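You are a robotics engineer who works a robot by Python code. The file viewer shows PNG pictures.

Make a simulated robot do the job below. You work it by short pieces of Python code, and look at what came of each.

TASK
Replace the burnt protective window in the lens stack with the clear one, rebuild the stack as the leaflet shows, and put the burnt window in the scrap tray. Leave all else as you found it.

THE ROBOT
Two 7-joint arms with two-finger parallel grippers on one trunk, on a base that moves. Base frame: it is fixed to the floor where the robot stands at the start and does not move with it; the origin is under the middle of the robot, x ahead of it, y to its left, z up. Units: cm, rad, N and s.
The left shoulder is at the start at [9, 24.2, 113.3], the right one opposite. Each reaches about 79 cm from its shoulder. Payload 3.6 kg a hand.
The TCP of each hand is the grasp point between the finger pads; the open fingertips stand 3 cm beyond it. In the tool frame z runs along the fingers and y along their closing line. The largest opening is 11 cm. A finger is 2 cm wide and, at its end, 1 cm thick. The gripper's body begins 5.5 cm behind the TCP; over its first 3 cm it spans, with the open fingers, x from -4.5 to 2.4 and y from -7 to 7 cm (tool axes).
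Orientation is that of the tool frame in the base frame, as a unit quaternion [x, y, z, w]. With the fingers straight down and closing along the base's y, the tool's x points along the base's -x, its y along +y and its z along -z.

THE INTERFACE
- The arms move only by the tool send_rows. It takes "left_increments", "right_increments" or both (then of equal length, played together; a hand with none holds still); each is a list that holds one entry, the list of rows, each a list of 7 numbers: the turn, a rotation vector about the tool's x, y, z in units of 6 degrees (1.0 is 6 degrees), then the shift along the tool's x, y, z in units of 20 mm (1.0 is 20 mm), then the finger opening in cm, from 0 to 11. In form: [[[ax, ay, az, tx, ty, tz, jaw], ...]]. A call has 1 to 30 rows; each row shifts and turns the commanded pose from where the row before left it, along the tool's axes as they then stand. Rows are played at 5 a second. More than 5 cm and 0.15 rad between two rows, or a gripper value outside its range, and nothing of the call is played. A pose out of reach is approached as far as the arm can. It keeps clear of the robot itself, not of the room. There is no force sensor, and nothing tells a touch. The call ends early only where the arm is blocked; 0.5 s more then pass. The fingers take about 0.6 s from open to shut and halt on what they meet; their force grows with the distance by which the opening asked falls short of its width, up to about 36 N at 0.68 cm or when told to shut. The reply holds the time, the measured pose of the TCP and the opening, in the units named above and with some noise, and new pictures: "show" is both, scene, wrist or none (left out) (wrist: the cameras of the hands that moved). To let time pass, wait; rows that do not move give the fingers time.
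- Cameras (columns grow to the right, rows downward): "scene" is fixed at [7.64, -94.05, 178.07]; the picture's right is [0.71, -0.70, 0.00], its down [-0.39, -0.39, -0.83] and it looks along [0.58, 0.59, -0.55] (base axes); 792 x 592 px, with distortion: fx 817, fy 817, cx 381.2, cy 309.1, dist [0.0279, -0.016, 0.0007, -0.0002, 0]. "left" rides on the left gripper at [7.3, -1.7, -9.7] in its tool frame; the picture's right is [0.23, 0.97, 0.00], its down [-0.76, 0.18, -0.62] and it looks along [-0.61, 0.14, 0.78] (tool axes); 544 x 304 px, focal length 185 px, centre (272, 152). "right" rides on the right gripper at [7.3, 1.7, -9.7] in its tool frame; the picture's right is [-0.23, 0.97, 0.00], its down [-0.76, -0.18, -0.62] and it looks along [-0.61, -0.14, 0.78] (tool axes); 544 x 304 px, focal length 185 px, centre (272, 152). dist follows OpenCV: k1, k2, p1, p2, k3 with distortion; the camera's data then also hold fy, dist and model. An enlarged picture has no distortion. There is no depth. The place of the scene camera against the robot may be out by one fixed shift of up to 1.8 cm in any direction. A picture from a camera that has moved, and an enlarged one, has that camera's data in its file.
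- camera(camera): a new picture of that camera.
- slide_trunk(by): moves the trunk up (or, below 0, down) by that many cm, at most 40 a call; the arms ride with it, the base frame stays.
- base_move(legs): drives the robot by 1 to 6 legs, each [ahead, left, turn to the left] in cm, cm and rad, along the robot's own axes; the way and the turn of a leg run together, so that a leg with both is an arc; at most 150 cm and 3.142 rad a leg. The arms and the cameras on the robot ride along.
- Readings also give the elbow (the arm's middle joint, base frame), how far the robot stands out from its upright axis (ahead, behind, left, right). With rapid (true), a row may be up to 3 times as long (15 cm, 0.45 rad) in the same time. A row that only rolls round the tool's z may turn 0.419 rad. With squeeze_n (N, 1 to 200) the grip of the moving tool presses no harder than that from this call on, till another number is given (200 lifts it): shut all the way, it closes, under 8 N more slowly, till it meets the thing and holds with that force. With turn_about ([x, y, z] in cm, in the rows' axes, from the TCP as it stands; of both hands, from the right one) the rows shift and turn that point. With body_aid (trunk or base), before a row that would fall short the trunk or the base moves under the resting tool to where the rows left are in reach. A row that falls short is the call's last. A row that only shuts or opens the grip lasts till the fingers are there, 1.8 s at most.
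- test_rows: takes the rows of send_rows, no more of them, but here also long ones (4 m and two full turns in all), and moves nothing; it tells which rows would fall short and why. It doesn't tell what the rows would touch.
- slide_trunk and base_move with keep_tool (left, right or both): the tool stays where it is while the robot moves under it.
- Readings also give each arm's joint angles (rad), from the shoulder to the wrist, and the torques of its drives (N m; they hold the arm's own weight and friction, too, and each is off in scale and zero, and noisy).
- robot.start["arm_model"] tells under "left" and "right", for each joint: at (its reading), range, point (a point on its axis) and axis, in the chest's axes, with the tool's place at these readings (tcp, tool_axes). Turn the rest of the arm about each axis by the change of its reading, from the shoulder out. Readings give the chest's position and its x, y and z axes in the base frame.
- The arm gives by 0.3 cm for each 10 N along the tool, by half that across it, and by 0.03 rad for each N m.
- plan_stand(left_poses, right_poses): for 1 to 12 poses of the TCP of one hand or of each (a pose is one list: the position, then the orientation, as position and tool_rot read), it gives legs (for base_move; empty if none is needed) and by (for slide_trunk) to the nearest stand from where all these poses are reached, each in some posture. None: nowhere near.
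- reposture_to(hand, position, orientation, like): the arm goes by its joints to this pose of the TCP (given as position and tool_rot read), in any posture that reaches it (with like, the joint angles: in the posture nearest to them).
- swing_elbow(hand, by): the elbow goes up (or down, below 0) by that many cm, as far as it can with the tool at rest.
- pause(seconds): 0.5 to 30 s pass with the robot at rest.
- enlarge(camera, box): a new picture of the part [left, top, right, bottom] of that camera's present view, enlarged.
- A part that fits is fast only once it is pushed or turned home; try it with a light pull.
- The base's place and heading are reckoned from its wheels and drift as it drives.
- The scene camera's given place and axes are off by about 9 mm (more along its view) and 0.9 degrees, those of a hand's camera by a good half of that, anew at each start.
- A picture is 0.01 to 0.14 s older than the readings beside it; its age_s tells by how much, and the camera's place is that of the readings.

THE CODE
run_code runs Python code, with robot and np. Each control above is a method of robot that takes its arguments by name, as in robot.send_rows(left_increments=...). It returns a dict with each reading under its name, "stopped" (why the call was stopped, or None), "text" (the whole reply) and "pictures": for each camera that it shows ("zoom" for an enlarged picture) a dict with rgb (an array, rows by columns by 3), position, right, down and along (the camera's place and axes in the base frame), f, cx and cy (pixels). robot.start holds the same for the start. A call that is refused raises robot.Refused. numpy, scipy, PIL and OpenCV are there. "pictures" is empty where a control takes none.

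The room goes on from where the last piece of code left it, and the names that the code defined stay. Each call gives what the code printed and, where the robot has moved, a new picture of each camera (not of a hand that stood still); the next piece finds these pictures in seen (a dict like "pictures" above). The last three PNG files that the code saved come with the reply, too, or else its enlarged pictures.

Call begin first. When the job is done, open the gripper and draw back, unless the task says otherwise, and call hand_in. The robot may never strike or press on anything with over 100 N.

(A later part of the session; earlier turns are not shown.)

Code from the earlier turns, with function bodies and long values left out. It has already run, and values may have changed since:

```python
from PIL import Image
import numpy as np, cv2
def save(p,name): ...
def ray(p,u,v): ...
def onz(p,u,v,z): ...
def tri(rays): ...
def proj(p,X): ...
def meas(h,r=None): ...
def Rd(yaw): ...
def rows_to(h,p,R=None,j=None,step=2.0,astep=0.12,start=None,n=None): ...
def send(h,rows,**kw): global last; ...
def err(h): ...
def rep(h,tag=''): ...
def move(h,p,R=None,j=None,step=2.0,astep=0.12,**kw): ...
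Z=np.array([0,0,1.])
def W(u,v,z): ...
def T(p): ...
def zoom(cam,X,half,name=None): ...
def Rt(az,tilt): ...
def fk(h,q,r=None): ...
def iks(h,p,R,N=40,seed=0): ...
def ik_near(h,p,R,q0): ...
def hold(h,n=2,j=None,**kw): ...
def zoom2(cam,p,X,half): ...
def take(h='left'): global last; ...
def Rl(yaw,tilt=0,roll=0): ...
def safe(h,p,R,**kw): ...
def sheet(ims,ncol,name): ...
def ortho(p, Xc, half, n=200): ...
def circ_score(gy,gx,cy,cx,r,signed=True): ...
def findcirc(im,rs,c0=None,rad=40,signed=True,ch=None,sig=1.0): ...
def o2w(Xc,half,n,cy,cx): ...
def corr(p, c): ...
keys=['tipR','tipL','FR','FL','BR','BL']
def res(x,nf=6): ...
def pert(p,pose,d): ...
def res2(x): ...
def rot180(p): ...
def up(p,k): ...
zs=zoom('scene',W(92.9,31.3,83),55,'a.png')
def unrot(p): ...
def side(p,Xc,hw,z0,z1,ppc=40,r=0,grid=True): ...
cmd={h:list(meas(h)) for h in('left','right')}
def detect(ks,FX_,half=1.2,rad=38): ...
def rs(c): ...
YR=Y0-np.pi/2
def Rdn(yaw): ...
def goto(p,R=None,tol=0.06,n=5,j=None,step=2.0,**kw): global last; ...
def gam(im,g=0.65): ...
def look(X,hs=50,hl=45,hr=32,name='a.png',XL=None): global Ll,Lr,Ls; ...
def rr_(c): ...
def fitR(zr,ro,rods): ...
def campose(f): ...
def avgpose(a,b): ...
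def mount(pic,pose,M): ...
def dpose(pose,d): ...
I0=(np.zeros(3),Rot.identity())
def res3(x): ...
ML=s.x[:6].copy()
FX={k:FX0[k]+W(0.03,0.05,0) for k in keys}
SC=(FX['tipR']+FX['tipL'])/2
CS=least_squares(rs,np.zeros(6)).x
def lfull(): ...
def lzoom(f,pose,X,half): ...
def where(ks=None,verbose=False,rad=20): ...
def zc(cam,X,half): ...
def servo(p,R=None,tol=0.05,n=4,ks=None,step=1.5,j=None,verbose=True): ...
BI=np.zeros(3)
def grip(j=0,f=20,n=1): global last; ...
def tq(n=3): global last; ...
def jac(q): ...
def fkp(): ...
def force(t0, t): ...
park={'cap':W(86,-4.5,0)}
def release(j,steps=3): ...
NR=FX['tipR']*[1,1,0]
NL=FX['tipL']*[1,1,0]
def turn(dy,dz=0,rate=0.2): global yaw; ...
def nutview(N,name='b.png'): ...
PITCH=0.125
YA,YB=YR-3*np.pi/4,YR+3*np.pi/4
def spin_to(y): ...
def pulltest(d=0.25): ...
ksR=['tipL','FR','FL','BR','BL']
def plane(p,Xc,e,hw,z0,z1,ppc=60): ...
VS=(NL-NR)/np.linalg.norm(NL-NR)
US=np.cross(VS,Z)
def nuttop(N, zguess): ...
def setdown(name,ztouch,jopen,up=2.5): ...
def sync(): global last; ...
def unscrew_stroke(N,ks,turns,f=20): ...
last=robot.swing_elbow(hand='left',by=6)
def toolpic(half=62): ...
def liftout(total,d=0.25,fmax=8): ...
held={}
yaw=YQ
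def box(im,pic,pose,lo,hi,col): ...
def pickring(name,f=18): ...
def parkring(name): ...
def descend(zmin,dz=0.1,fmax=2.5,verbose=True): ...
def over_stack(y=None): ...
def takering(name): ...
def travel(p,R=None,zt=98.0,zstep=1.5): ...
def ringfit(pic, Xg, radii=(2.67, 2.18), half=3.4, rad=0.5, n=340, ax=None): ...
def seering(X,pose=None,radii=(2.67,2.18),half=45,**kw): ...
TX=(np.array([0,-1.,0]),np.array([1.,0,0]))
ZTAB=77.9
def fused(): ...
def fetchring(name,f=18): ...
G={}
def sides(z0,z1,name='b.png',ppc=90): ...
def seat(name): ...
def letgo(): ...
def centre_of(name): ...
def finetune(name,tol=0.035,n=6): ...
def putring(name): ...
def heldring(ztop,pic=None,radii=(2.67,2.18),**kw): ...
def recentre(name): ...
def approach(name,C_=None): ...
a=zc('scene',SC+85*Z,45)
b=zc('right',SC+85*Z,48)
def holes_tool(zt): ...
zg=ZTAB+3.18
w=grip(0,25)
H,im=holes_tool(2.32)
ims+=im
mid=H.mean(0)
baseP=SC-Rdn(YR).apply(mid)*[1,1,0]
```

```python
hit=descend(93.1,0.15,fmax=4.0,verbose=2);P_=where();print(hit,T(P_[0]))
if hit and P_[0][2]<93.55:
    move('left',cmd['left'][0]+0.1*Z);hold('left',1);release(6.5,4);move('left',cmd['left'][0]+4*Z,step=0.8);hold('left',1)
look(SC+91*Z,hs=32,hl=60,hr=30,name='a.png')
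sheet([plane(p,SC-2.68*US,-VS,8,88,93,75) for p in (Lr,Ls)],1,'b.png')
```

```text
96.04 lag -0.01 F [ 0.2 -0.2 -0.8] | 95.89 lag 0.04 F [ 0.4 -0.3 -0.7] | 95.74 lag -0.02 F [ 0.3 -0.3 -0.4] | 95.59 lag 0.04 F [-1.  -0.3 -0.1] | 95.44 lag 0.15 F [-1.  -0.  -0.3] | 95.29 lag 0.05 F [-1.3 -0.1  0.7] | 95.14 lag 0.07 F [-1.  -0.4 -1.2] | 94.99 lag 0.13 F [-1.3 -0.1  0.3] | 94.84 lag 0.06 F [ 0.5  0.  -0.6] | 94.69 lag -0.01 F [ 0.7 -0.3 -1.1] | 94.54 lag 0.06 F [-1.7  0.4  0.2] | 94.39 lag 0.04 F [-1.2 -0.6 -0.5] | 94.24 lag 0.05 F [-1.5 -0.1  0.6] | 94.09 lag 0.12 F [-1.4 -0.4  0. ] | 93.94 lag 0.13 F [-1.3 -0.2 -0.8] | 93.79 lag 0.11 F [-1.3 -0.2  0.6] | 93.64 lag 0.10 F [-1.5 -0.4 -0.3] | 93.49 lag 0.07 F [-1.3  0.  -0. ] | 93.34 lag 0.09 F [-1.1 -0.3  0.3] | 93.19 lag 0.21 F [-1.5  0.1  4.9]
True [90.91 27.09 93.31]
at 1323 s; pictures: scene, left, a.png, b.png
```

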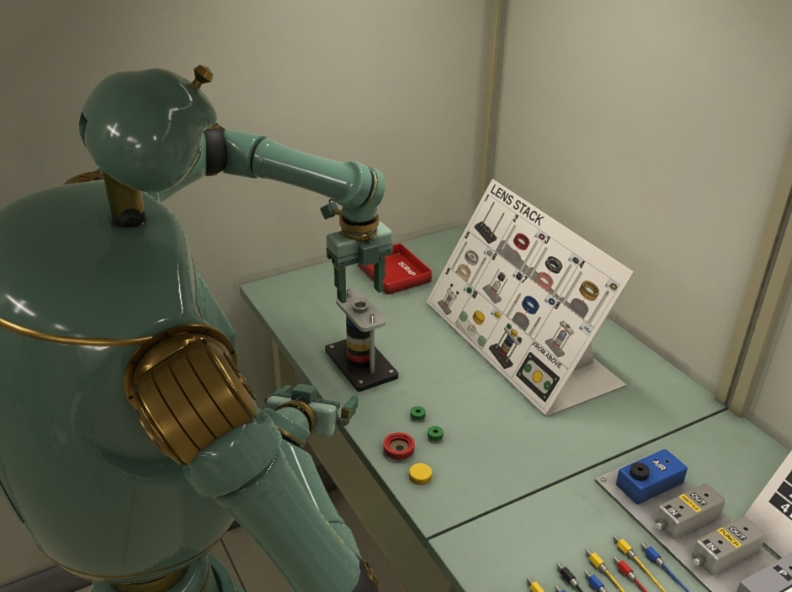

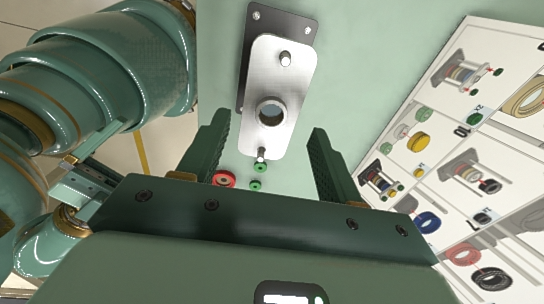

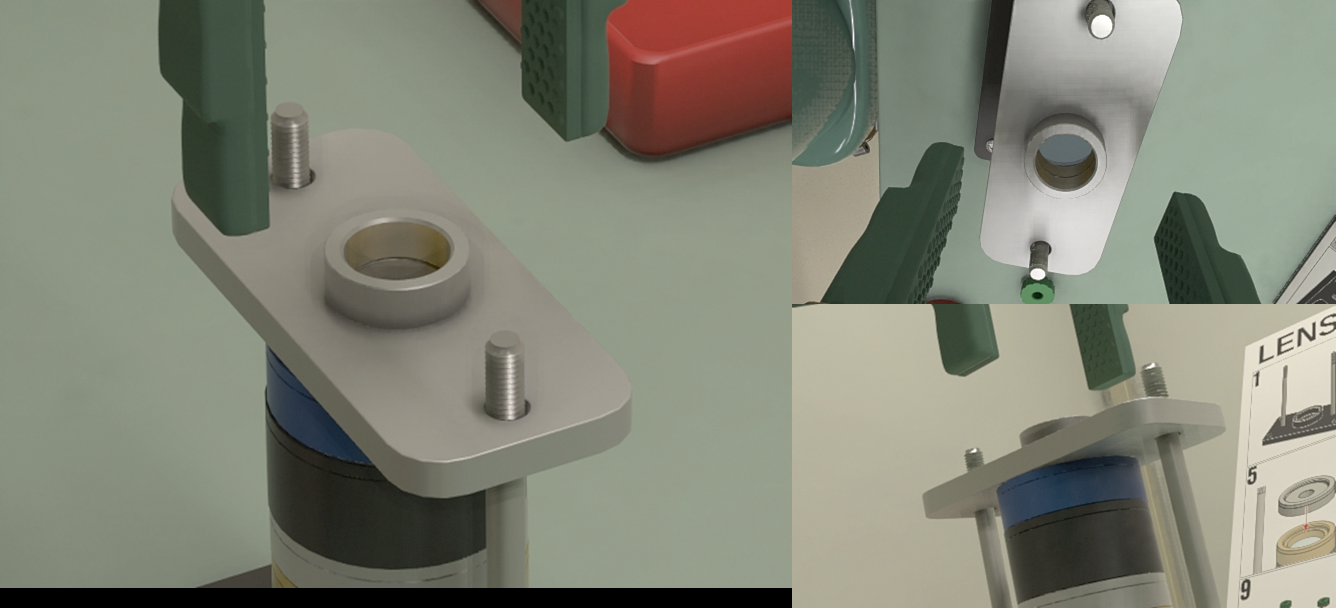

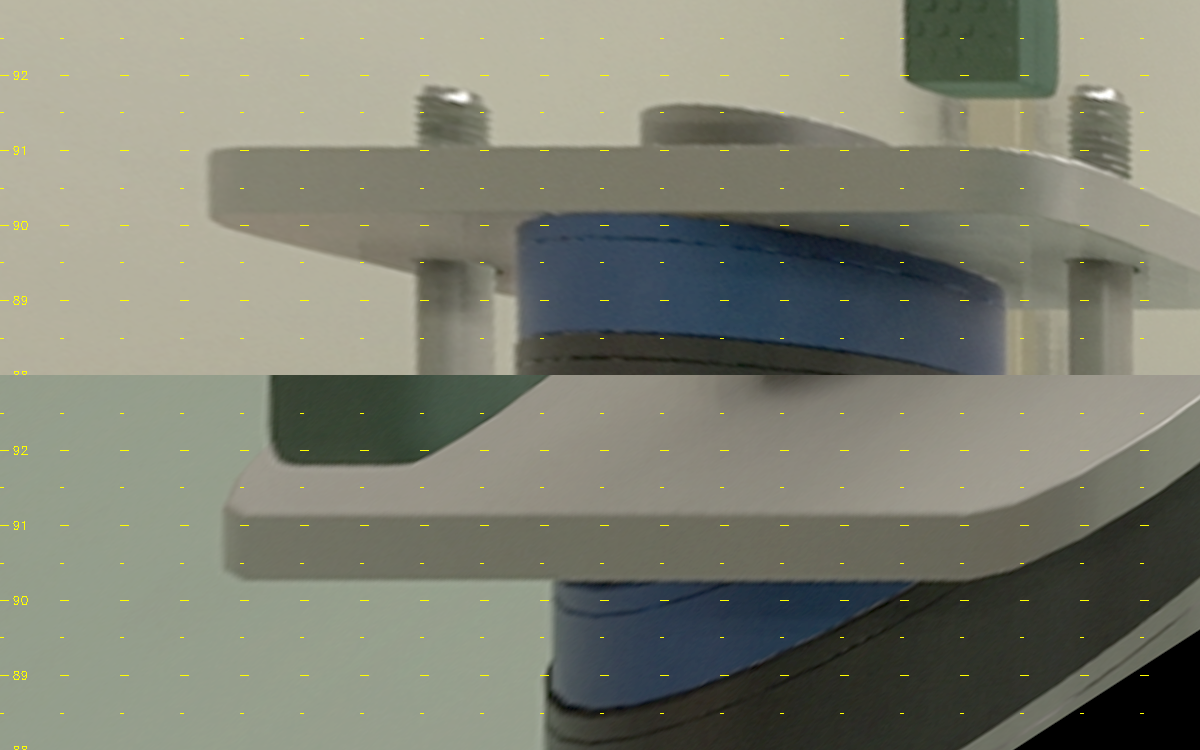

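```python
NUT=dict(radii=(0.485,1.33),half=1.8,n=300)
def nut_tool(zt,rad=0.4):
    f=mount(robot.camera(camera='left')['pictures']['left'],I0,ML);X=np.array([0,0,zt]);z_=mount(zoom2('left',f,X,26),I0,ML)
    return ringfit(z_,X,rad=rad,ax=TX,**NUT)
def fetchnut(name):
    travel(SC+98*Z+BI);move('left',cmd['left'][0],Rdn(YR));hold('left',2,j=3.9)
    travel(park[name]+84*Z+BI);ims=[];zg=ZTAB+3.45
    for zz in (83.4,zg,zg):
        move('left',np.array([cmd['left'][0][0],cmd['left'][0][1],zz+BI[2]]),step=0.8);hold('left',3)
        pose=fused();zt=(pose[0][2]+zz)/2-ZTAB-1.4;c,sc,im=nut_tool(zt);ims.append(im);d=pose[1].apply(c)*[1,1,0];print(pose[0][2],c,sc)
        if np.linalg.norm(d)>0.5: raise RuntimeError('off')
        if np.linalg.norm(d)>0.04: move('left',cmd['left'][0]+d);hold('left',2)
    w=grip(0,20);move('left',cmd['left'][0]+1.5*Z,step=0.5);hold('left',2)
    c,sc,im=nut_tool(zt);ims.append(im);print('w',w,c,sc);G[name]=dict(c=c);sheet(ims,4,'a.png')
def nut_over(name,N,ks):
    global yaw
    travel(N+98*Z+BI);yaw=YR;spin_to(YB);move('left',cmd['left'][0],Rdn(YB))
    c=G[name]['c'];base=N-Rdn(YB).apply(c)*[1,1,0];G[name]['base']=base
    P_=servo(base+(92.71+0.35+1.4+c[2])*Z,Rdn(YB),step=0.6,n=5,tol=0.04,ks=ks);where(ks,verbose=True)
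    a=zc('scene',N+93*Z,26);b=zc('right',N+93*Z,26)
    sheet([side(a,N,2,91,95.5,110),side(b,N,2,91,95.5,110)],2,'b.png');print('top',nuttop(N,0),'TCP',P_[0][2])
fetchnut('nutR');nut_over('nutR',NR,ksR)
```

```text
83.29655503046338 [-0.019 -0.158  4.048] 1.02
81.2777744659885 [-0.196  0.001  2.014] 1.02
81.30653548231157 [0.032 0.041 2.028] 1.02
w 2.66 [0.032 0.041 2.028] 1.02
servo 1 at [90.99 22.35 96.46] err [ 0.02  0.01 -0.02] rot [-0.003 -0.001 -0.003] bias [ 0.11 -0.01  0.13]
['FR', 'FL', 'BR'] [ 0.075  0.     0.017 -0.    -0.     0.   ] [-0.1  0.1  0.2 -0.2 -0.3  0.4]
top 94.69 TCP 96.4638988533374
at 1351 s; pictures: scene, left, a.png, b.png
```

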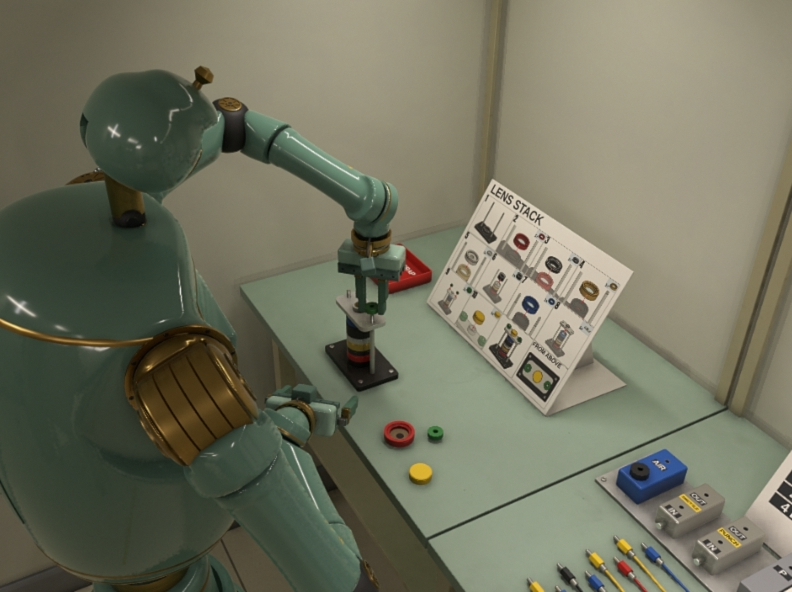

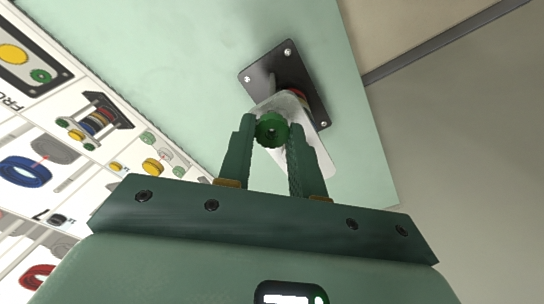

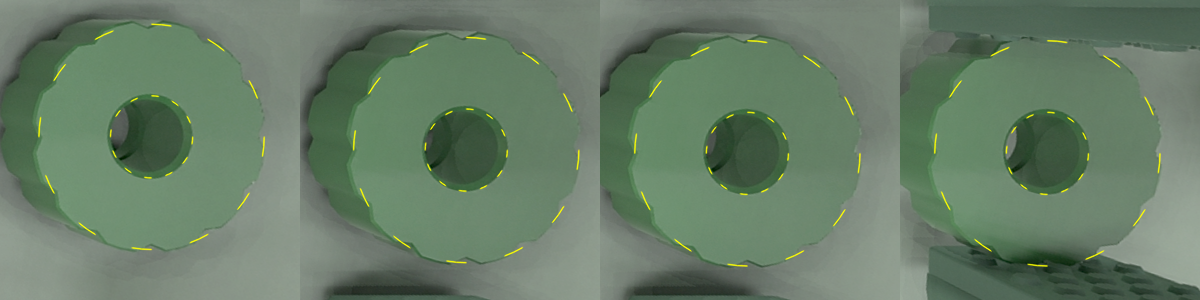

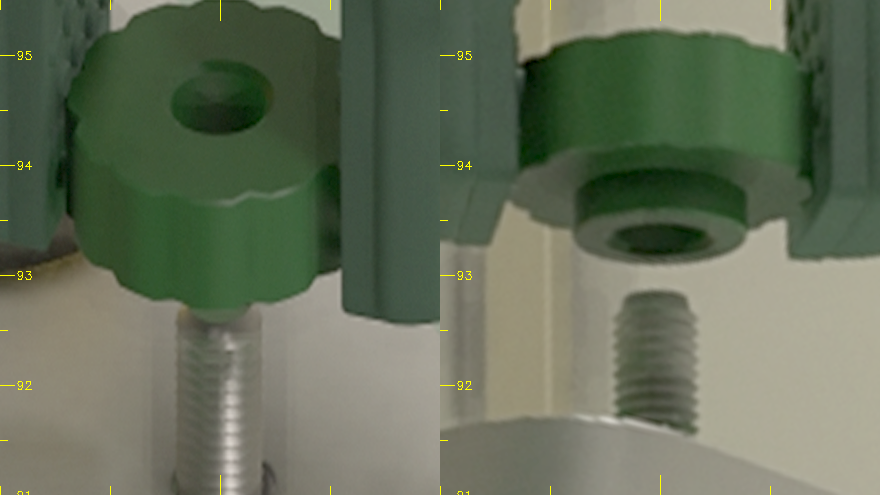

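```python
a=zc('scene',W(88,4,79),45);save({'rgb':gam(a['rgb'])},'a.png')
im=gam(ortho(a,W(88,4,79.64),10,600));Image.fromarray(im).save('b.png')
save(robot.camera(camera='right')['pictures']['right'],'c.png')
print(last['text'])
```

```text
time_s: 1351.2
left_position: [93.58, -4.39, 96.49]
left_tool_rot: [-0.251, 0.968, -0.001, 0.0]
left_grip_width: 2.66
left_joint angles: [1.847, 0.691, -1.96, 1.759, 2.068, -1.496, 2.271]
left_joint torques: [14.98, -1.35, 8.26, -0.11, 0.04, 0.03, 0.06]
left_elbow: [84.22, 21.63, 123.81]
right_position: [75.42, -9.74, 86.05]
right_tool_rot: [-0.231, 0.802, 0.152, 0.53]
right_grip_width: 11.02
right_joint angles: [0.506, 0.361, -1.454, 1.995, -0.199, -0.937, 1.222]
right_joint torques: [6.93, -2.97, 2.21, 6.66, -0.56, 0.25, 0.12]
right_elbow: [48.92, -45.63, 93.35]
left joints allow a turn about the tool's z of: [5.585, -1.047]
trunk travel left (down, up): [-32.9, 43.4]
robot x, y, heading: [41.26, -9.39, -0.296]
stands out: [54.4, 31.5, 49.4, 38.2]
chest position: [45.55, -10.41, 121.48]
chest axes: [[0.9495, -0.2882, -0.1238], [0.2904, 0.9569, -0.0001], [0.1185, -0.0359, 0.9923]]
at 1351 s; pictures: a.png, b.png, c.png
```

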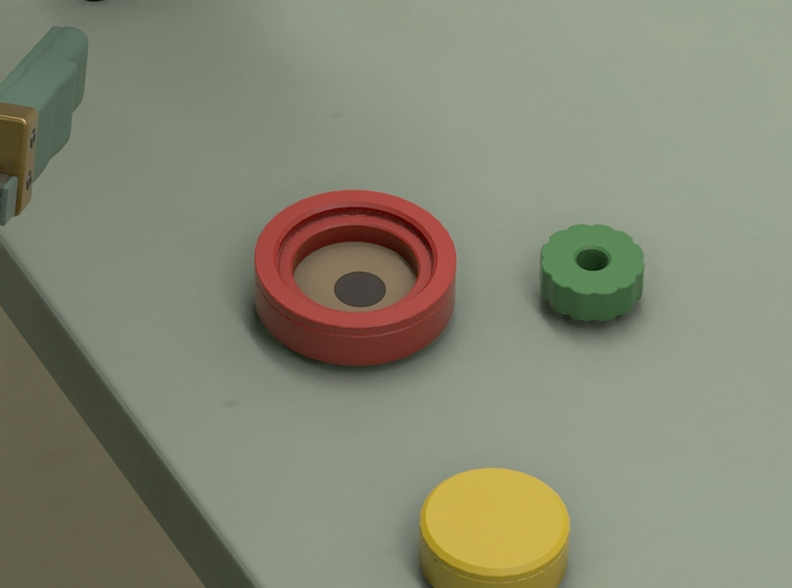

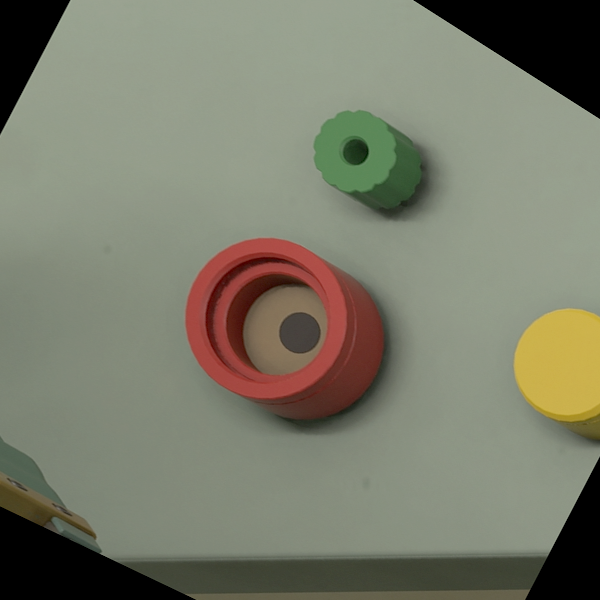

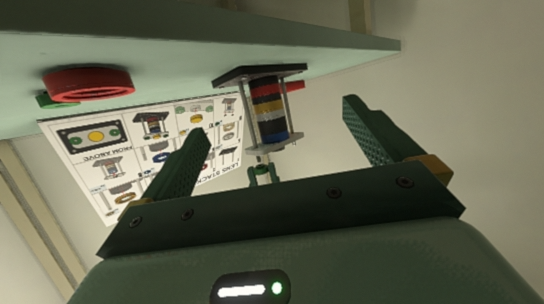

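```python
def burnt_xy(X):
    a=zc('scene',X,30);c,sc,im=ringfit(a,X,rad=0.8);return c,sc,im
X=W(87.4,5.1,79.64)
for i in range(3):
    X,sc,im=burnt_xy(X);print(last['time_s'],T(X),sc)
    last=robot.pause(seconds=3)
b=zc('right',X-0.8*Z,30);save({'rgb':gam(b['rgb'][::-1,::-1])},'a.png')
```

```text
1351.2 [87.39  5.14 79.64] 1.008
1354.2 [87.39  5.14 79.64] 1.008
1357.2 [87.39  5.14 79.64] 1.008
at 1360 s; pictures: scene, a.png
```

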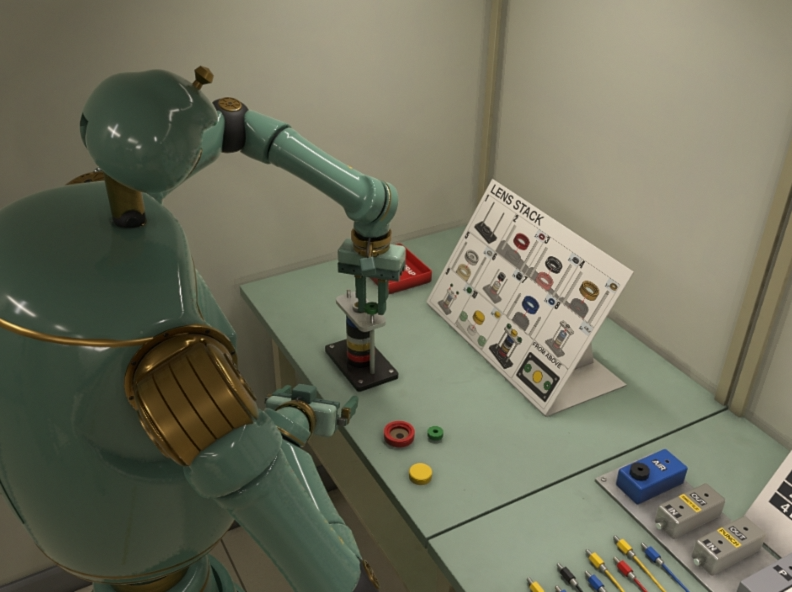

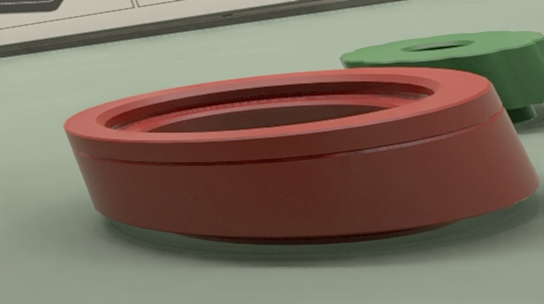

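```python
park['burnt']=X*[1,1,0]
G['nutR']['c']=np.array([0.12,0.03,1.87]);c=G['nutR']['c'];base=NR-Rdn(YB).apply(c)*[1,1,0]
P_=servo(base+96.2*Z,Rdn(YB),step=0.6,n=5,tol=0.04,ks=ksR)
hit=descend(94.3,0.15,fmax=3.0,verbose=2);P_=where(ksR);print(hit,T(P_[0]-base),nuttop(NR,0))
nutview(NR)
```

```text
servo 0 at [91.02 22.37 96.24] err [ 0.   -0.04  0.04] rot [-0.004 -0.001 -0.003] bias [0.11 0.03 0.09]
95.94 lag -0.02 F [-0.   0.1 -0. ] | 95.79 lag 0.01 F [-0.1 -0.2 -0.2] | 95.64 lag -0.05 F [ 0.   0.4 -0.3] | 95.49 lag 0.07 F [ 0.2  0.  -0.1] | 95.34 lag 0.05 F [ 0.1 -0.2 -0.4] | 95.19 lag -0.01 F [ 0.1 -0.2 -0.4] | 95.04 lag -0.02 F [ 0.1 -0.2 -0.2] | 94.89 lag -0.06 F [-0.3  0.2  0.2] | 94.74 lag 0.09 F [-0.4  2.6  1.3] | 94.59 lag 0.19 F [-1.7  1.9  5.6]
True [ 0.01  0.03 94.78] 92.89
at 1374 s; pictures: scene, left, b.png
```

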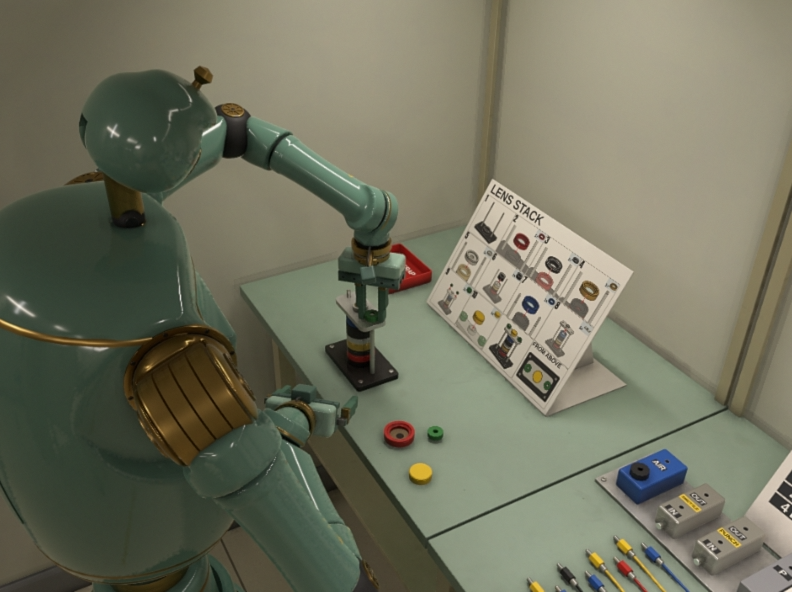

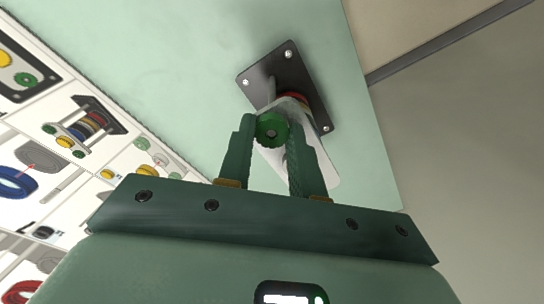

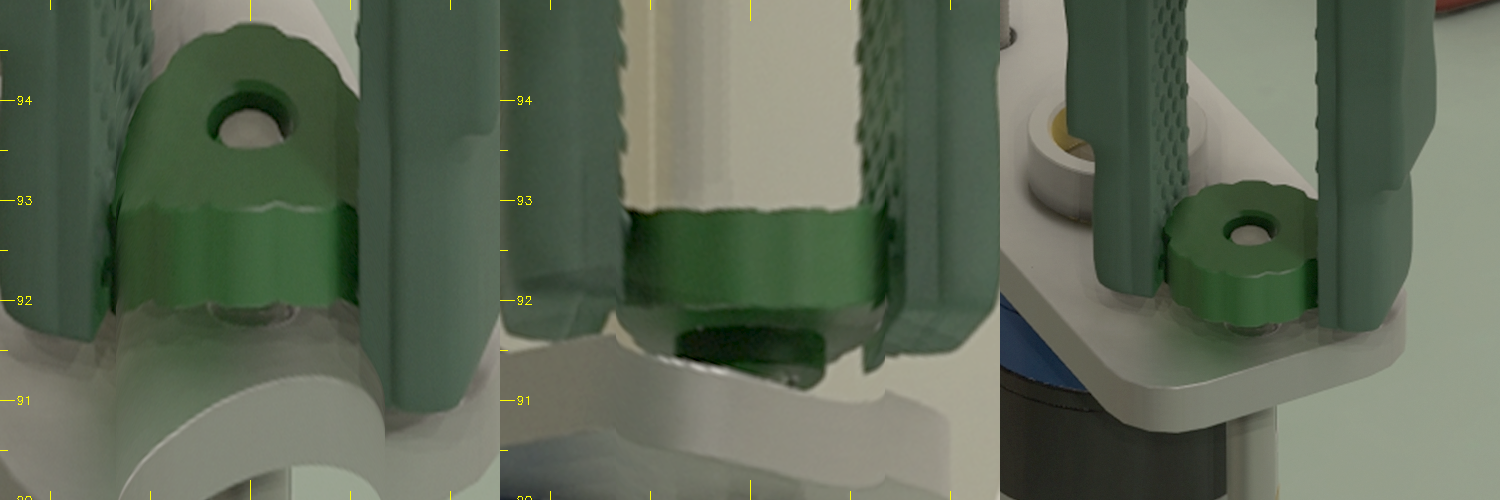

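```python
def nutheight(N):
    # lift clear, turn so that the fingers frame the nut, and read its top
    return nuttop(N,0)
def screw_stroke(N,ks,top,ang=1.5*np.pi,f=20,press=0.08,tmax=0.35,seg=np.pi/4,lift=True):
    z=top+2.0
    if lift:
        move('left',np.r_[cmd['left'][0][:2],z+1.9+BI[2]],step=1.0);move('left',N+(z+1.9)*Z+BI,step=1.5);spin_to(YB)
        move('left',N+(z+1.9)*Z+BI,Rdn(YB))
    P_=servo(N+z*Z,Rdn(YB),step=0.8,n=3,tol=0.05,ks=ks,verbose=False)
    h0=nuttop(N,0);w=grip(0,f);t7=[];done=0
    if press: move('left',cmd['left'][0]-press*Z)
    while done<ang-1e-3:
        d=min(seg,ang-done);turn(-d,-PITCH*d/2/np.pi,rate=0.14);done+=d;t=tq(2)[6];t7.append(float(t))
        if t<-tmax: break
    w2=last['left_grip_width']
    if press: move('left',cmd['left'][0]+press*Z)
    release(3.6)
    print('start',T(P_[0]-N-z*Z),'top before',h0,'turned %.2f'%(done/2/np.pi),'w',w,w2,'t7',t7)
    return h0
def measure_nut(N,top):
    move('left',np.r_[cmd['left'][0][:2],top+4.2+BI[2]],step=1.0);spin_to(YB);hold('left',1)
    b=zc('right',N+92.8*Z,26);im=side(b,N,0.5,91.5,93.3,100,1.35,grid=False).astype(float).mean(1)
    g=(im[:,1]-im[:,0])/(im.sum(1)+1);idx=np.where(g>0.045)[0]
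    return round(93.3-idx[0]/100,2)
move('left',cmd['left'][0]+0.12*Z);release(3.6)
topR=92.89
screw_stroke(NR,ksR,topR,lift=False);topR=measure_nut(NR,topR);print(topR)
screw_stroke(NR,ksR,topR);topR=measure_nut(NR,topR);print(topR)
nutview(NR)
```

```text
start [-0.04  0.02 -0.01] top before 92.92 turned 0.75 w 2.64 2.64 t7 [0.06, 0.03, 0.04, 0.03, 0.08, 0.05]
92.83
start [-0.02 -0.01  0.01] top before 92.83 turned 0.75 w 2.64 2.64 t7 [0.01, 0.0, 0.02, 0.01, 0.04, 0.08]
92.74
at 1426 s; pictures: scene, left, b.png
```

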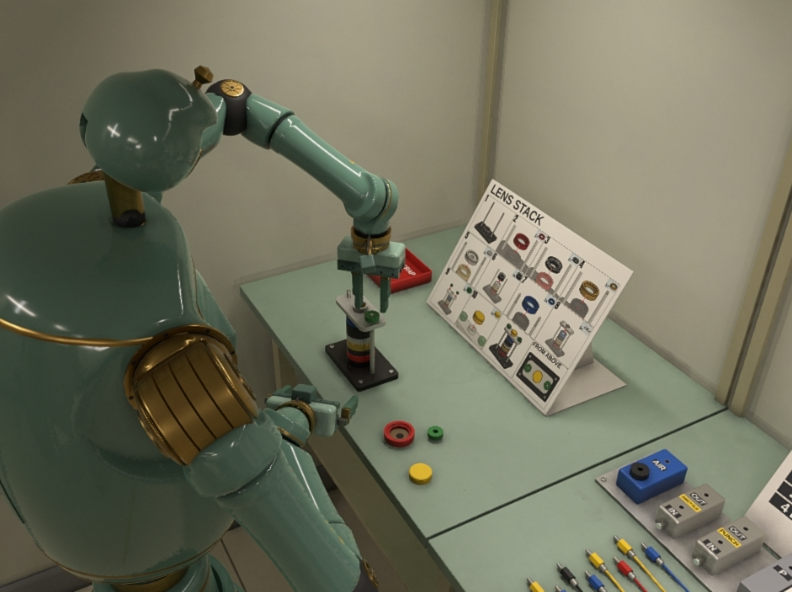

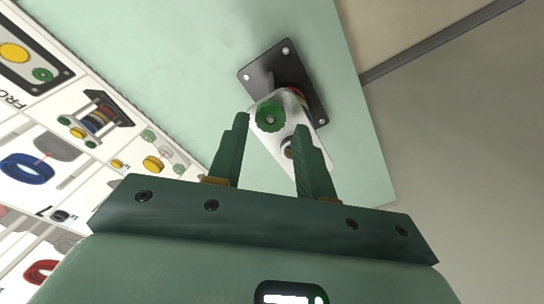

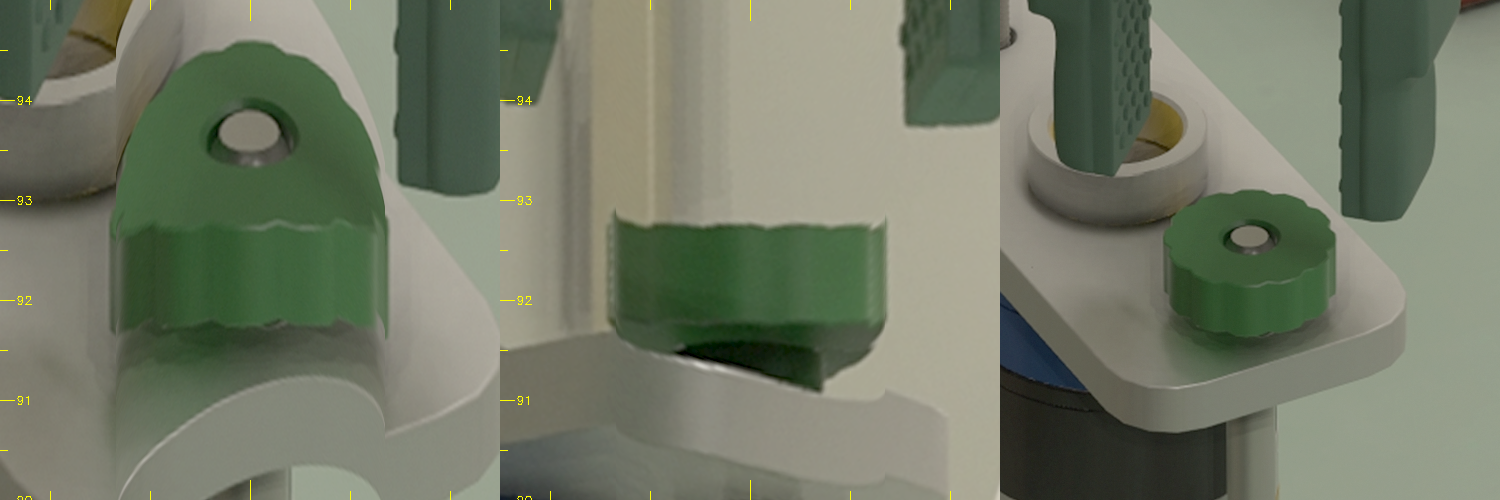

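```python
for i in range(2):
    screw_stroke(NR,ksR,topR,press=0);topR=measure_nut(NR,topR);print(topR)
move('left',cmd['left'][0]+1.5*Z);spin_to(YR);rep('left')
nutview(NR)
a=zc('scene',W(89,2,79),45);Image.fromarray(gam(ortho(a,W(89,2,79.35),10,600))).save('a.png')
print(T(burnt_xy(park['burnt']+79.64*Z)[0]))
```

```text
start [0.04 0.05 0.  ] top before 92.73 turned 0.75 w 2.64 2.64 t7 [0.0, 0.02, 0.02, 0.04, 0.11, 0.03]
92.64
start [-0.01  0.05 -0.04] top before 92.64 turned 0.75 w 2.63 2.63 t7 [0.06, 0.02, 0.04, 0.04, 0.05, 0.08]
92.54
 left pos [93.67, -4.33, 98.42] err [0.01 0.06 0.33] [0.002 0.001 0.001] w 3.65 q [ 1.76  0.72 -1.78  1.76  2.09 -1.68 -0.01] elb [84.01, 22.43, 122.41]
[87.39  5.14 79.64]
at 1483 s; pictures: scene, left, b.png, a.png
```

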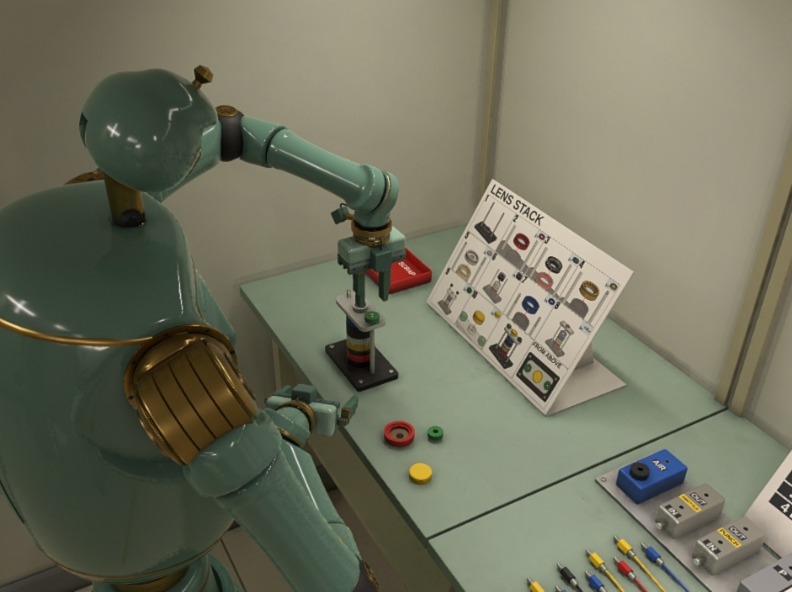

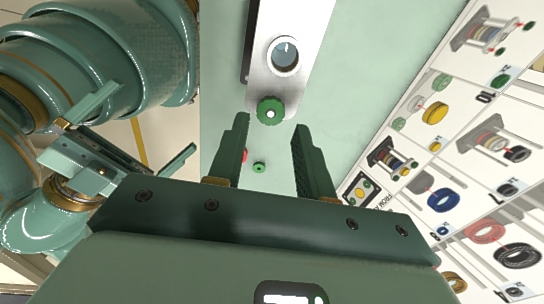

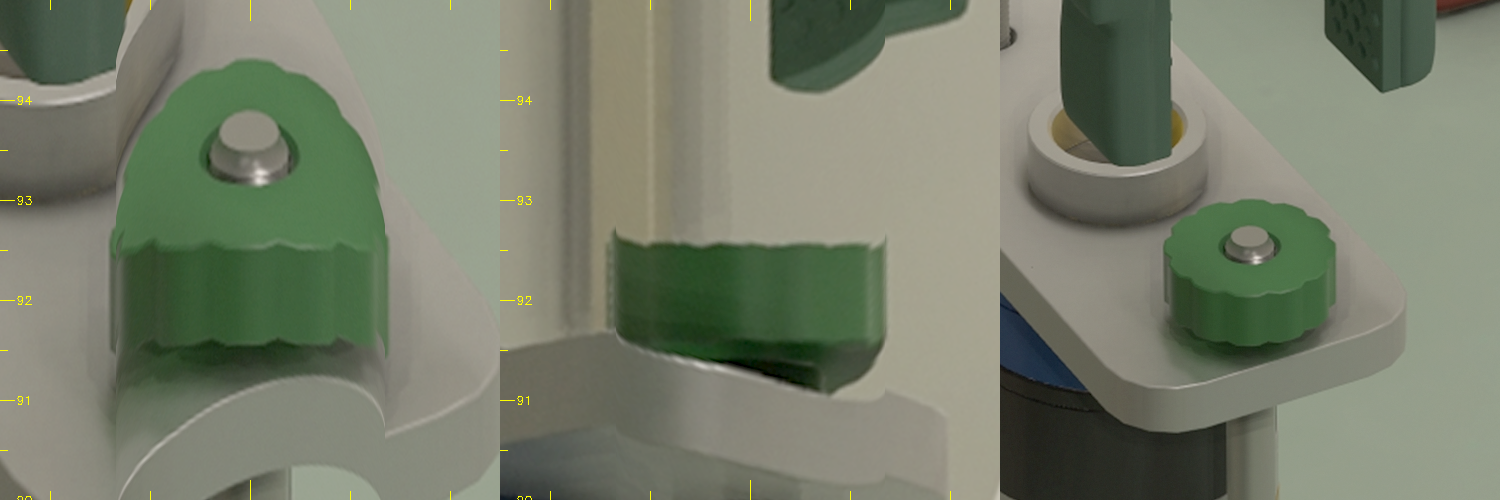

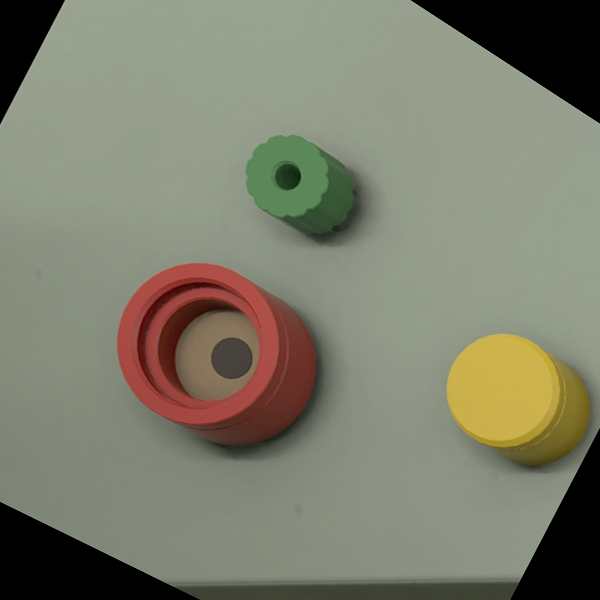

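```python
sync()
def fetchnut(name,y):
    global yaw
    move('left',cmd['left'][0],Rdn(y));yaw=y;hold('left',2,j=3.9)
    travel(park[name]+84*Z+BI);ims=[];zg=81.42
    for zz in (83.4,zg,zg):
        move('left',np.array([cmd['left'][0][0],cmd['left'][0][1],zz+BI[2]]),step=0.8);hold('left',3)
        pose=fused();zt=(pose[0][2]+zz)/2-79.4;c,sc,im=nut_tool(zt);ims.append(im);d=pose[1].apply(c)*[1,1,0];print(pose[0][2],c,sc)
        if np.linalg.norm(d)>0.5: raise RuntimeError('off')
        if np.linalg.norm(d)>0.04: move('left',cmd['left'][0]+d);hold('left',2)
    w=grip(0,20);move('left',cmd['left'][0]+1.5*Z,step=0.5);hold('left',2)
    c,sc,im=nut_tool(zt);ims.append(im);print('w',w,c,sc);G[name]=dict(c=c);sheet(ims,4,'a.png')
park['nutL']=W(93.1,2.4,0)
fetchnut('nutL',YR+0.7)
travel(NL+98*Z+BI);spin_to(YB);move('left',cmd['left'][0],Rdn(YB))
c=G['nutL']['c'];base=NL-Rdn(YB).apply(c)*[1,1,0]
ksL=['tipR','FR','FL','BR','BL']
P_=servo(base+96.45*Z,Rdn(YB),step=0.6,n=5,tol=0.04,ks=ksL);where(ksL,verbose=True)
a=zc('scene',NL+93*Z,26);b=zc('right',NL+93*Z,26)
sheet([side(a,NL,2,91,95.5,110),side(b,NL,2,91,95.5,110)],2,'b.png');print('top',nuttop(NL,0),'TCP',P_[0][2],last['stands out'])
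```

```text
sync [-0.02  0.05  0.31] [0.003 0.001 0.004]
83.42137529584602 [0.18  0.113 4.011] 1.02
81.49034298070276 [-0.218  0.073  2.055] 1.02
81.39295355219467 [ 0.028 -0.133  2.006] 1.02
w 2.69 [-0.023 -0.01   2.006] 1.02
servo 3 at [90.76 31.96 96.48] err [-0.01  0.01  0.03] rot [ 0.003 -0.005 -0.009] bias [0.14 0.01 0.01]
['FL'] [-0.038 -0.027 -0.011 -0.     0.     0.   ] [ 0.  -0.3]
top 94.44 TCP 96.47638986190033 [54.1, 31.5, 54.4, 38.1]
at 1513 s; pictures: scene, left, a.png, b.png
```

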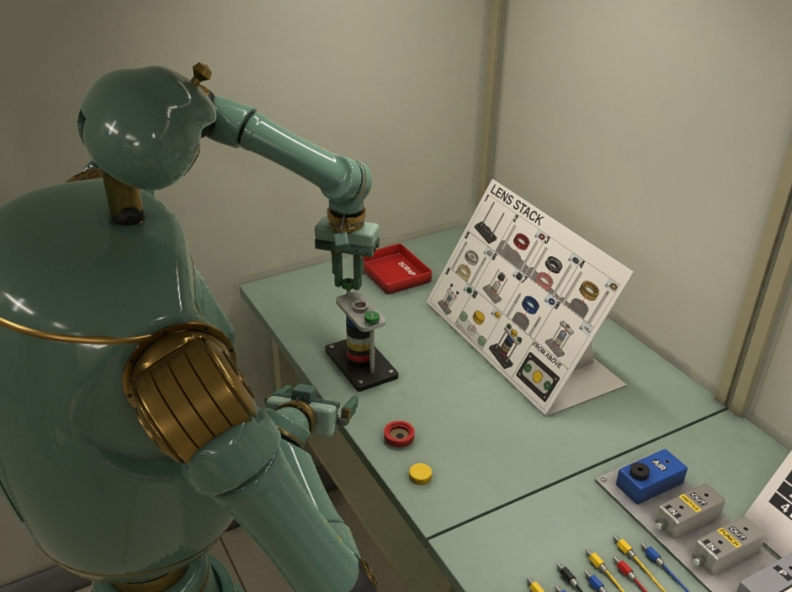

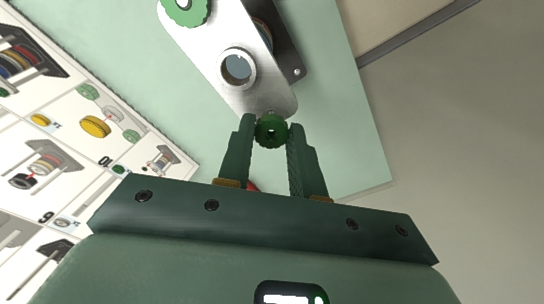

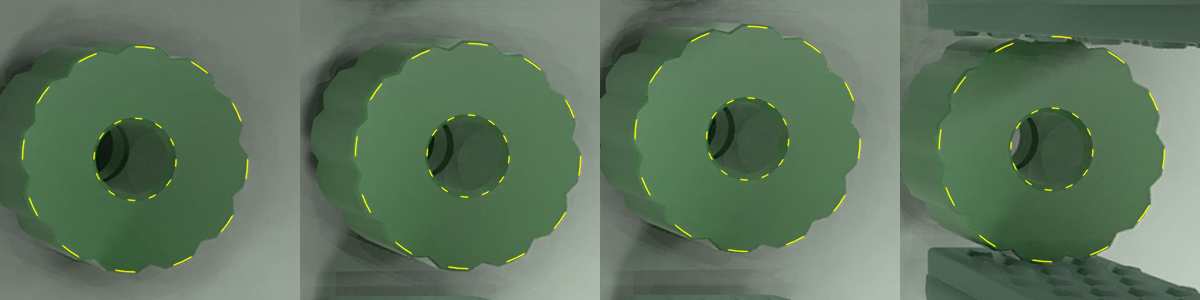

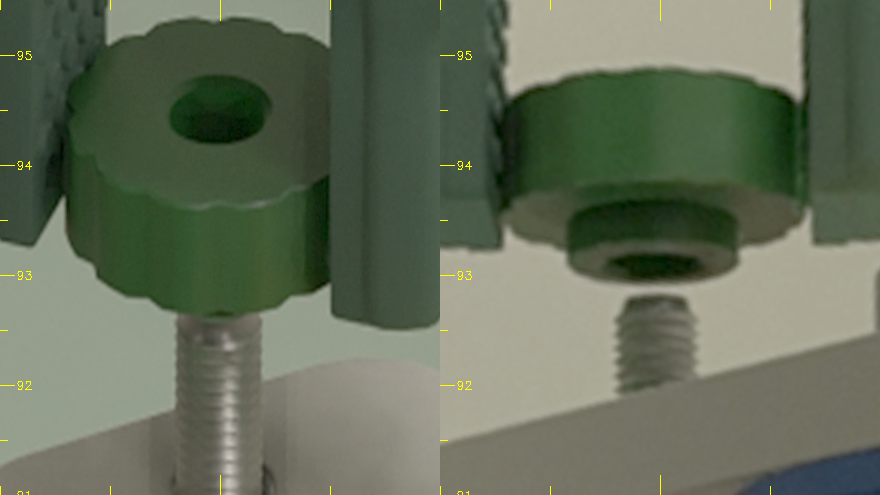

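```python
hit=descend(94.4,0.15,fmax=3.0,verbose=2);top=nuttop(NL,0);print(hit,top)
if not(hit and top<93.0): raise RuntimeError('not on the thread start')
move('left',cmd['left'][0]+0.12*Z);release(3.6)
topL=92.9
screw_stroke(NL,ksL,topL,lift=False);topL=measure_nut(NL,topL);print(topL)
for i in range(3):
    if topL<92.6: break
    screw_stroke(NL,ksL,topL,press=0.08 if topL>92.86 else 0);topL=measure_nut(NL,topL);print(topL)
move('left',cmd['left'][0]+1.5*Z);spin_to(YR);rep('left')
nutview(NL)
a=zc('scene',SC+89*Z,32);b=zc('right',SC+89*Z,30)
sheet([plane(p,SC-2.68*US,-VS,8,88,93,75) for p in (b,a)],1,'a.png')
```

```text
96.18 lag 0.03 F [-0.5 -0.   0.4] | 96.03 lag 0.02 F [ 0.  -0.2  0.2] | 95.88 lag 0.03 F [-0.3 -0.1 -0.1] | 95.73 lag -0.02 F [-2.3  0.1  0.2] | 95.58 lag 0.01 F [-1.2  1.7  0.6] | 95.43 lag -0.03 F [-1.6  0.2  0.5] | 95.28 lag -0.01 F [-0.7  0.   0.7] | 95.13 lag -0.02 F [-1.4  0.4  0.5] | 94.98 lag -0.04 F [-2.8 -0.1 -0.2] | 94.83 lag 0.16 F [-2.8  0.4  3.4]
True 92.88
start [-0.03  0.04  0.04] top before 92.91 turned 0.75 w 2.71 2.66 t7 [0.03, 0.02, 0.04, 0.02, 0.02, 0.02]
92.8
start [-0.01  0.08 -0.05] top before 92.8 turned 0.75 w 2.67 2.67 t7 [0.04, 0.04, 0.05, -0.01, 0.08, 0.11]
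92.7
start [ 0.    0.03 -0.05] top before 92.71 turned 0.75 w 2.64 2.64 t7 [0.11, 0.02, 0.04, 0.02, 0.02, 0.11]
92.61
start [ 0.02 -0.03 -0.03] top before 92.61 turned 0.75 w 2.63 2.63 t7 [0.0, 0.06, 0.01, 0.03, -0.01, -0.02]
92.5
 left pos [96.23, 4.83, 98.29] err [-0.   -0.16  0.22] [ 0.004 -0.005 -0.005] w 3.65 q [ 1.79  0.95 -1.82  1.78  2.09 -1.68 -0.23] elb [80.79, 28.86, 122.39]
at 1636 s; pictures: scene, left, b.png, a.png
```

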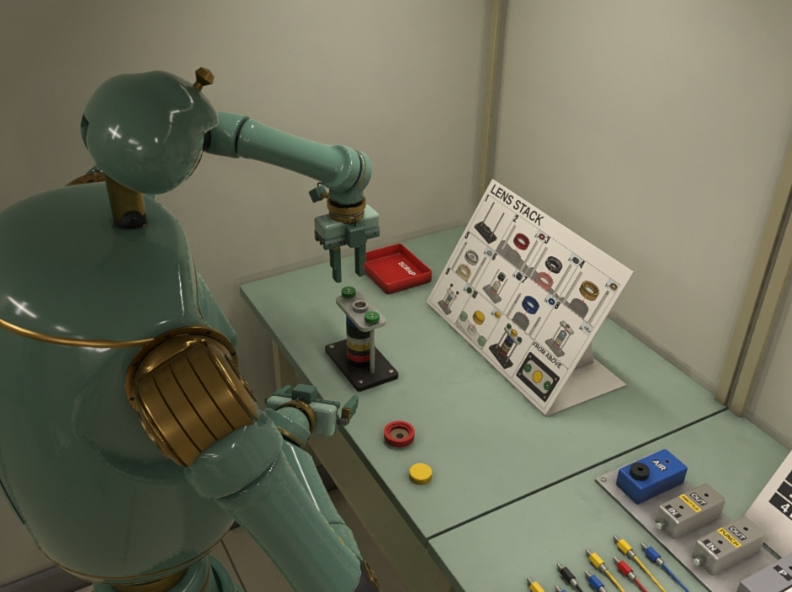

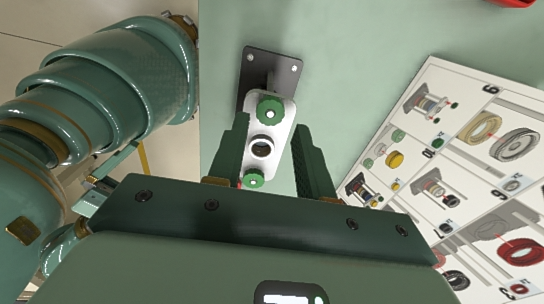

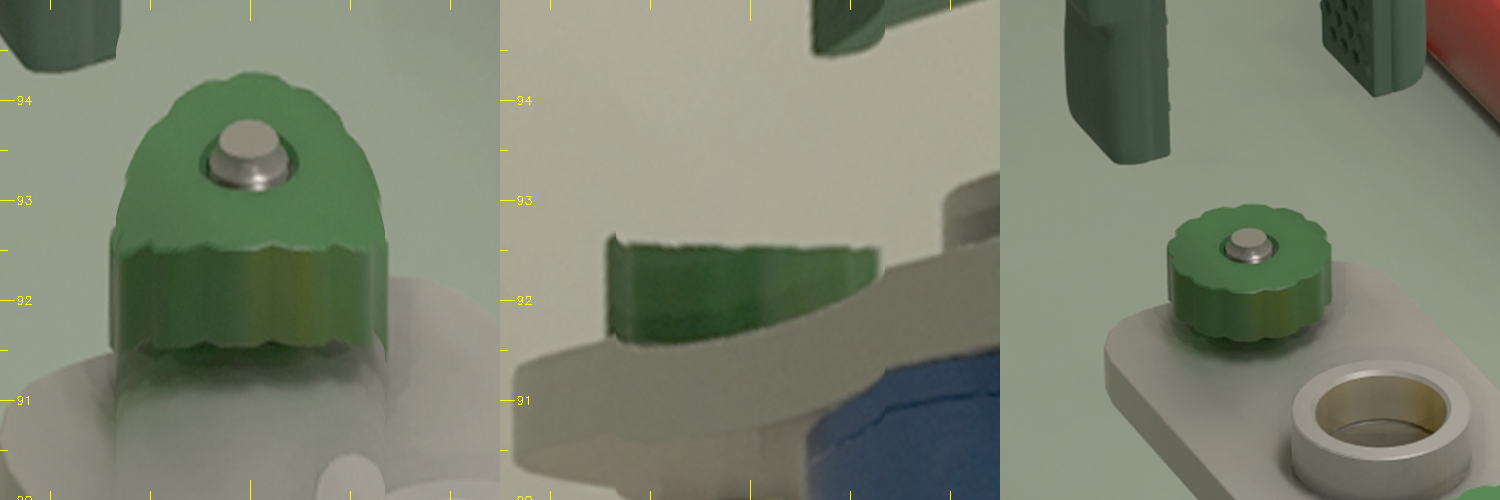

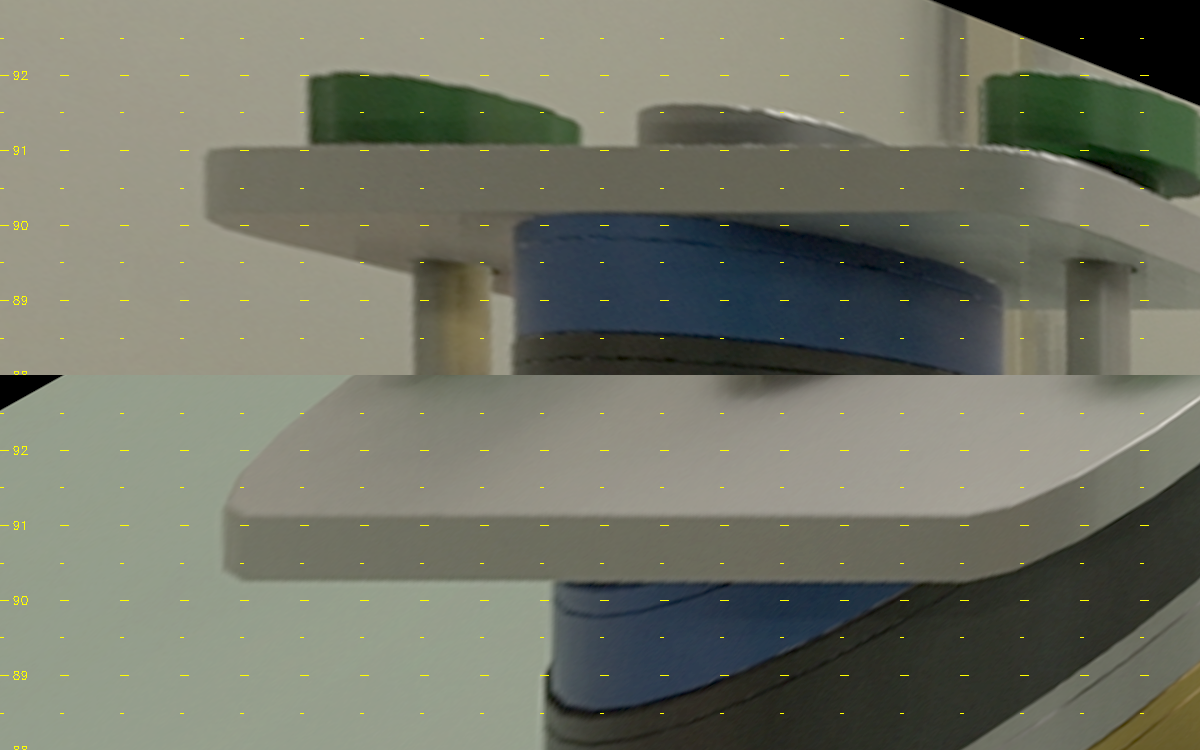

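```python
def greenz(pic,N):
    im=side(pic,N,1.6,90.6,94.2,100,0,grid=False).astype(float)
    m=((im[...,1]-im[...,0])/(im.sum(2)+1)>0.075)
    col=m[:,110:210];top=np.array([np.argmax(c) for c in col.T]);return 94.2-np.median(top)/100
z0=corr(zs,CS);REF={'R':greenz(z0,NR),'L':greenz(z0,NL)}
def nutrel():
    a=zc('scene',SC+90*Z,32);return {k:round(greenz(a,N)-REF[k],3) for k,N in(('R',NR),('L',NL))}
def tighten(N,ks,ang,y0=YR+np.pi/4,tmax=0.45,f=35):
    z=94.5
    move('left',np.r_[cmd['left'][0][:2],97+BI[2]],step=1.0);move('left',N+97*Z+BI,step=1.5);spin_to(y0);move('left',N+96.5*Z+BI,Rdn(y0))
    P_=servo(N+z*Z,Rdn(y0),step=0.8,n=3,tol=0.05,ks=ks,verbose=False)
    b=tq(4)[6];w=grip(0,f);t7=[];done=0
    while done<ang-1e-3:
        d=min(np.pi/12,ang-done);turn(-d,-PITCH*d/2/np.pi,rate=0.09);done+=d;t=tq(3)[6]-b;t7.append(round(float(t),2))
        if t<-tmax: break
    w2=last['left_grip_width'];release(3.6)
    move('left',np.r_[cmd['left'][0][:2],99.5+BI[2]],step=1.0);hold('left',1)
    print('start',T(P_[0]-N-z*Z),'turned %.2f'%(done/2/np.pi),'w',w,w2,'t7',t7,nutrel())
sync();print(nutrel())
allk=keys
tighten(NR,allk,np.pi*2/3);tighten(NL,allk,np.pi*2/3)
a=zc('scene',SC+89*Z,32);b=zc('right',SC+89*Z,30)
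sheet([plane(p,SC-2.68*US,-VS,8,88,93,75) for p in (b,a)],1,'a.png')
```

```text
sync [ 0.06 -0.1   0.33] [ 0.003 -0.005 -0.002]
{'R': np.float64(0.13), 'L': np.float64(0.12)}
start [ 0.01  0.02 -0.06] turned 0.33 w 2.59 2.59 t7 [0.01, -0.03, -0.06, -0.04, -0.09, 0.01, -0.04, 0.0] {'R': np.float64(0.08), 'L': np.float64(0.13)}
start [ 0.04 -0.02 -0.04] turned 0.33 w 2.61 2.61 t7 [0.02, -0.05, 0.02, -0.02, -0.03, -0.01, 0.0, 0.01] {'R': np.float64(0.08), 'L': np.float64(0.08)}
at 1698 s; pictures: scene, left, a.png
```

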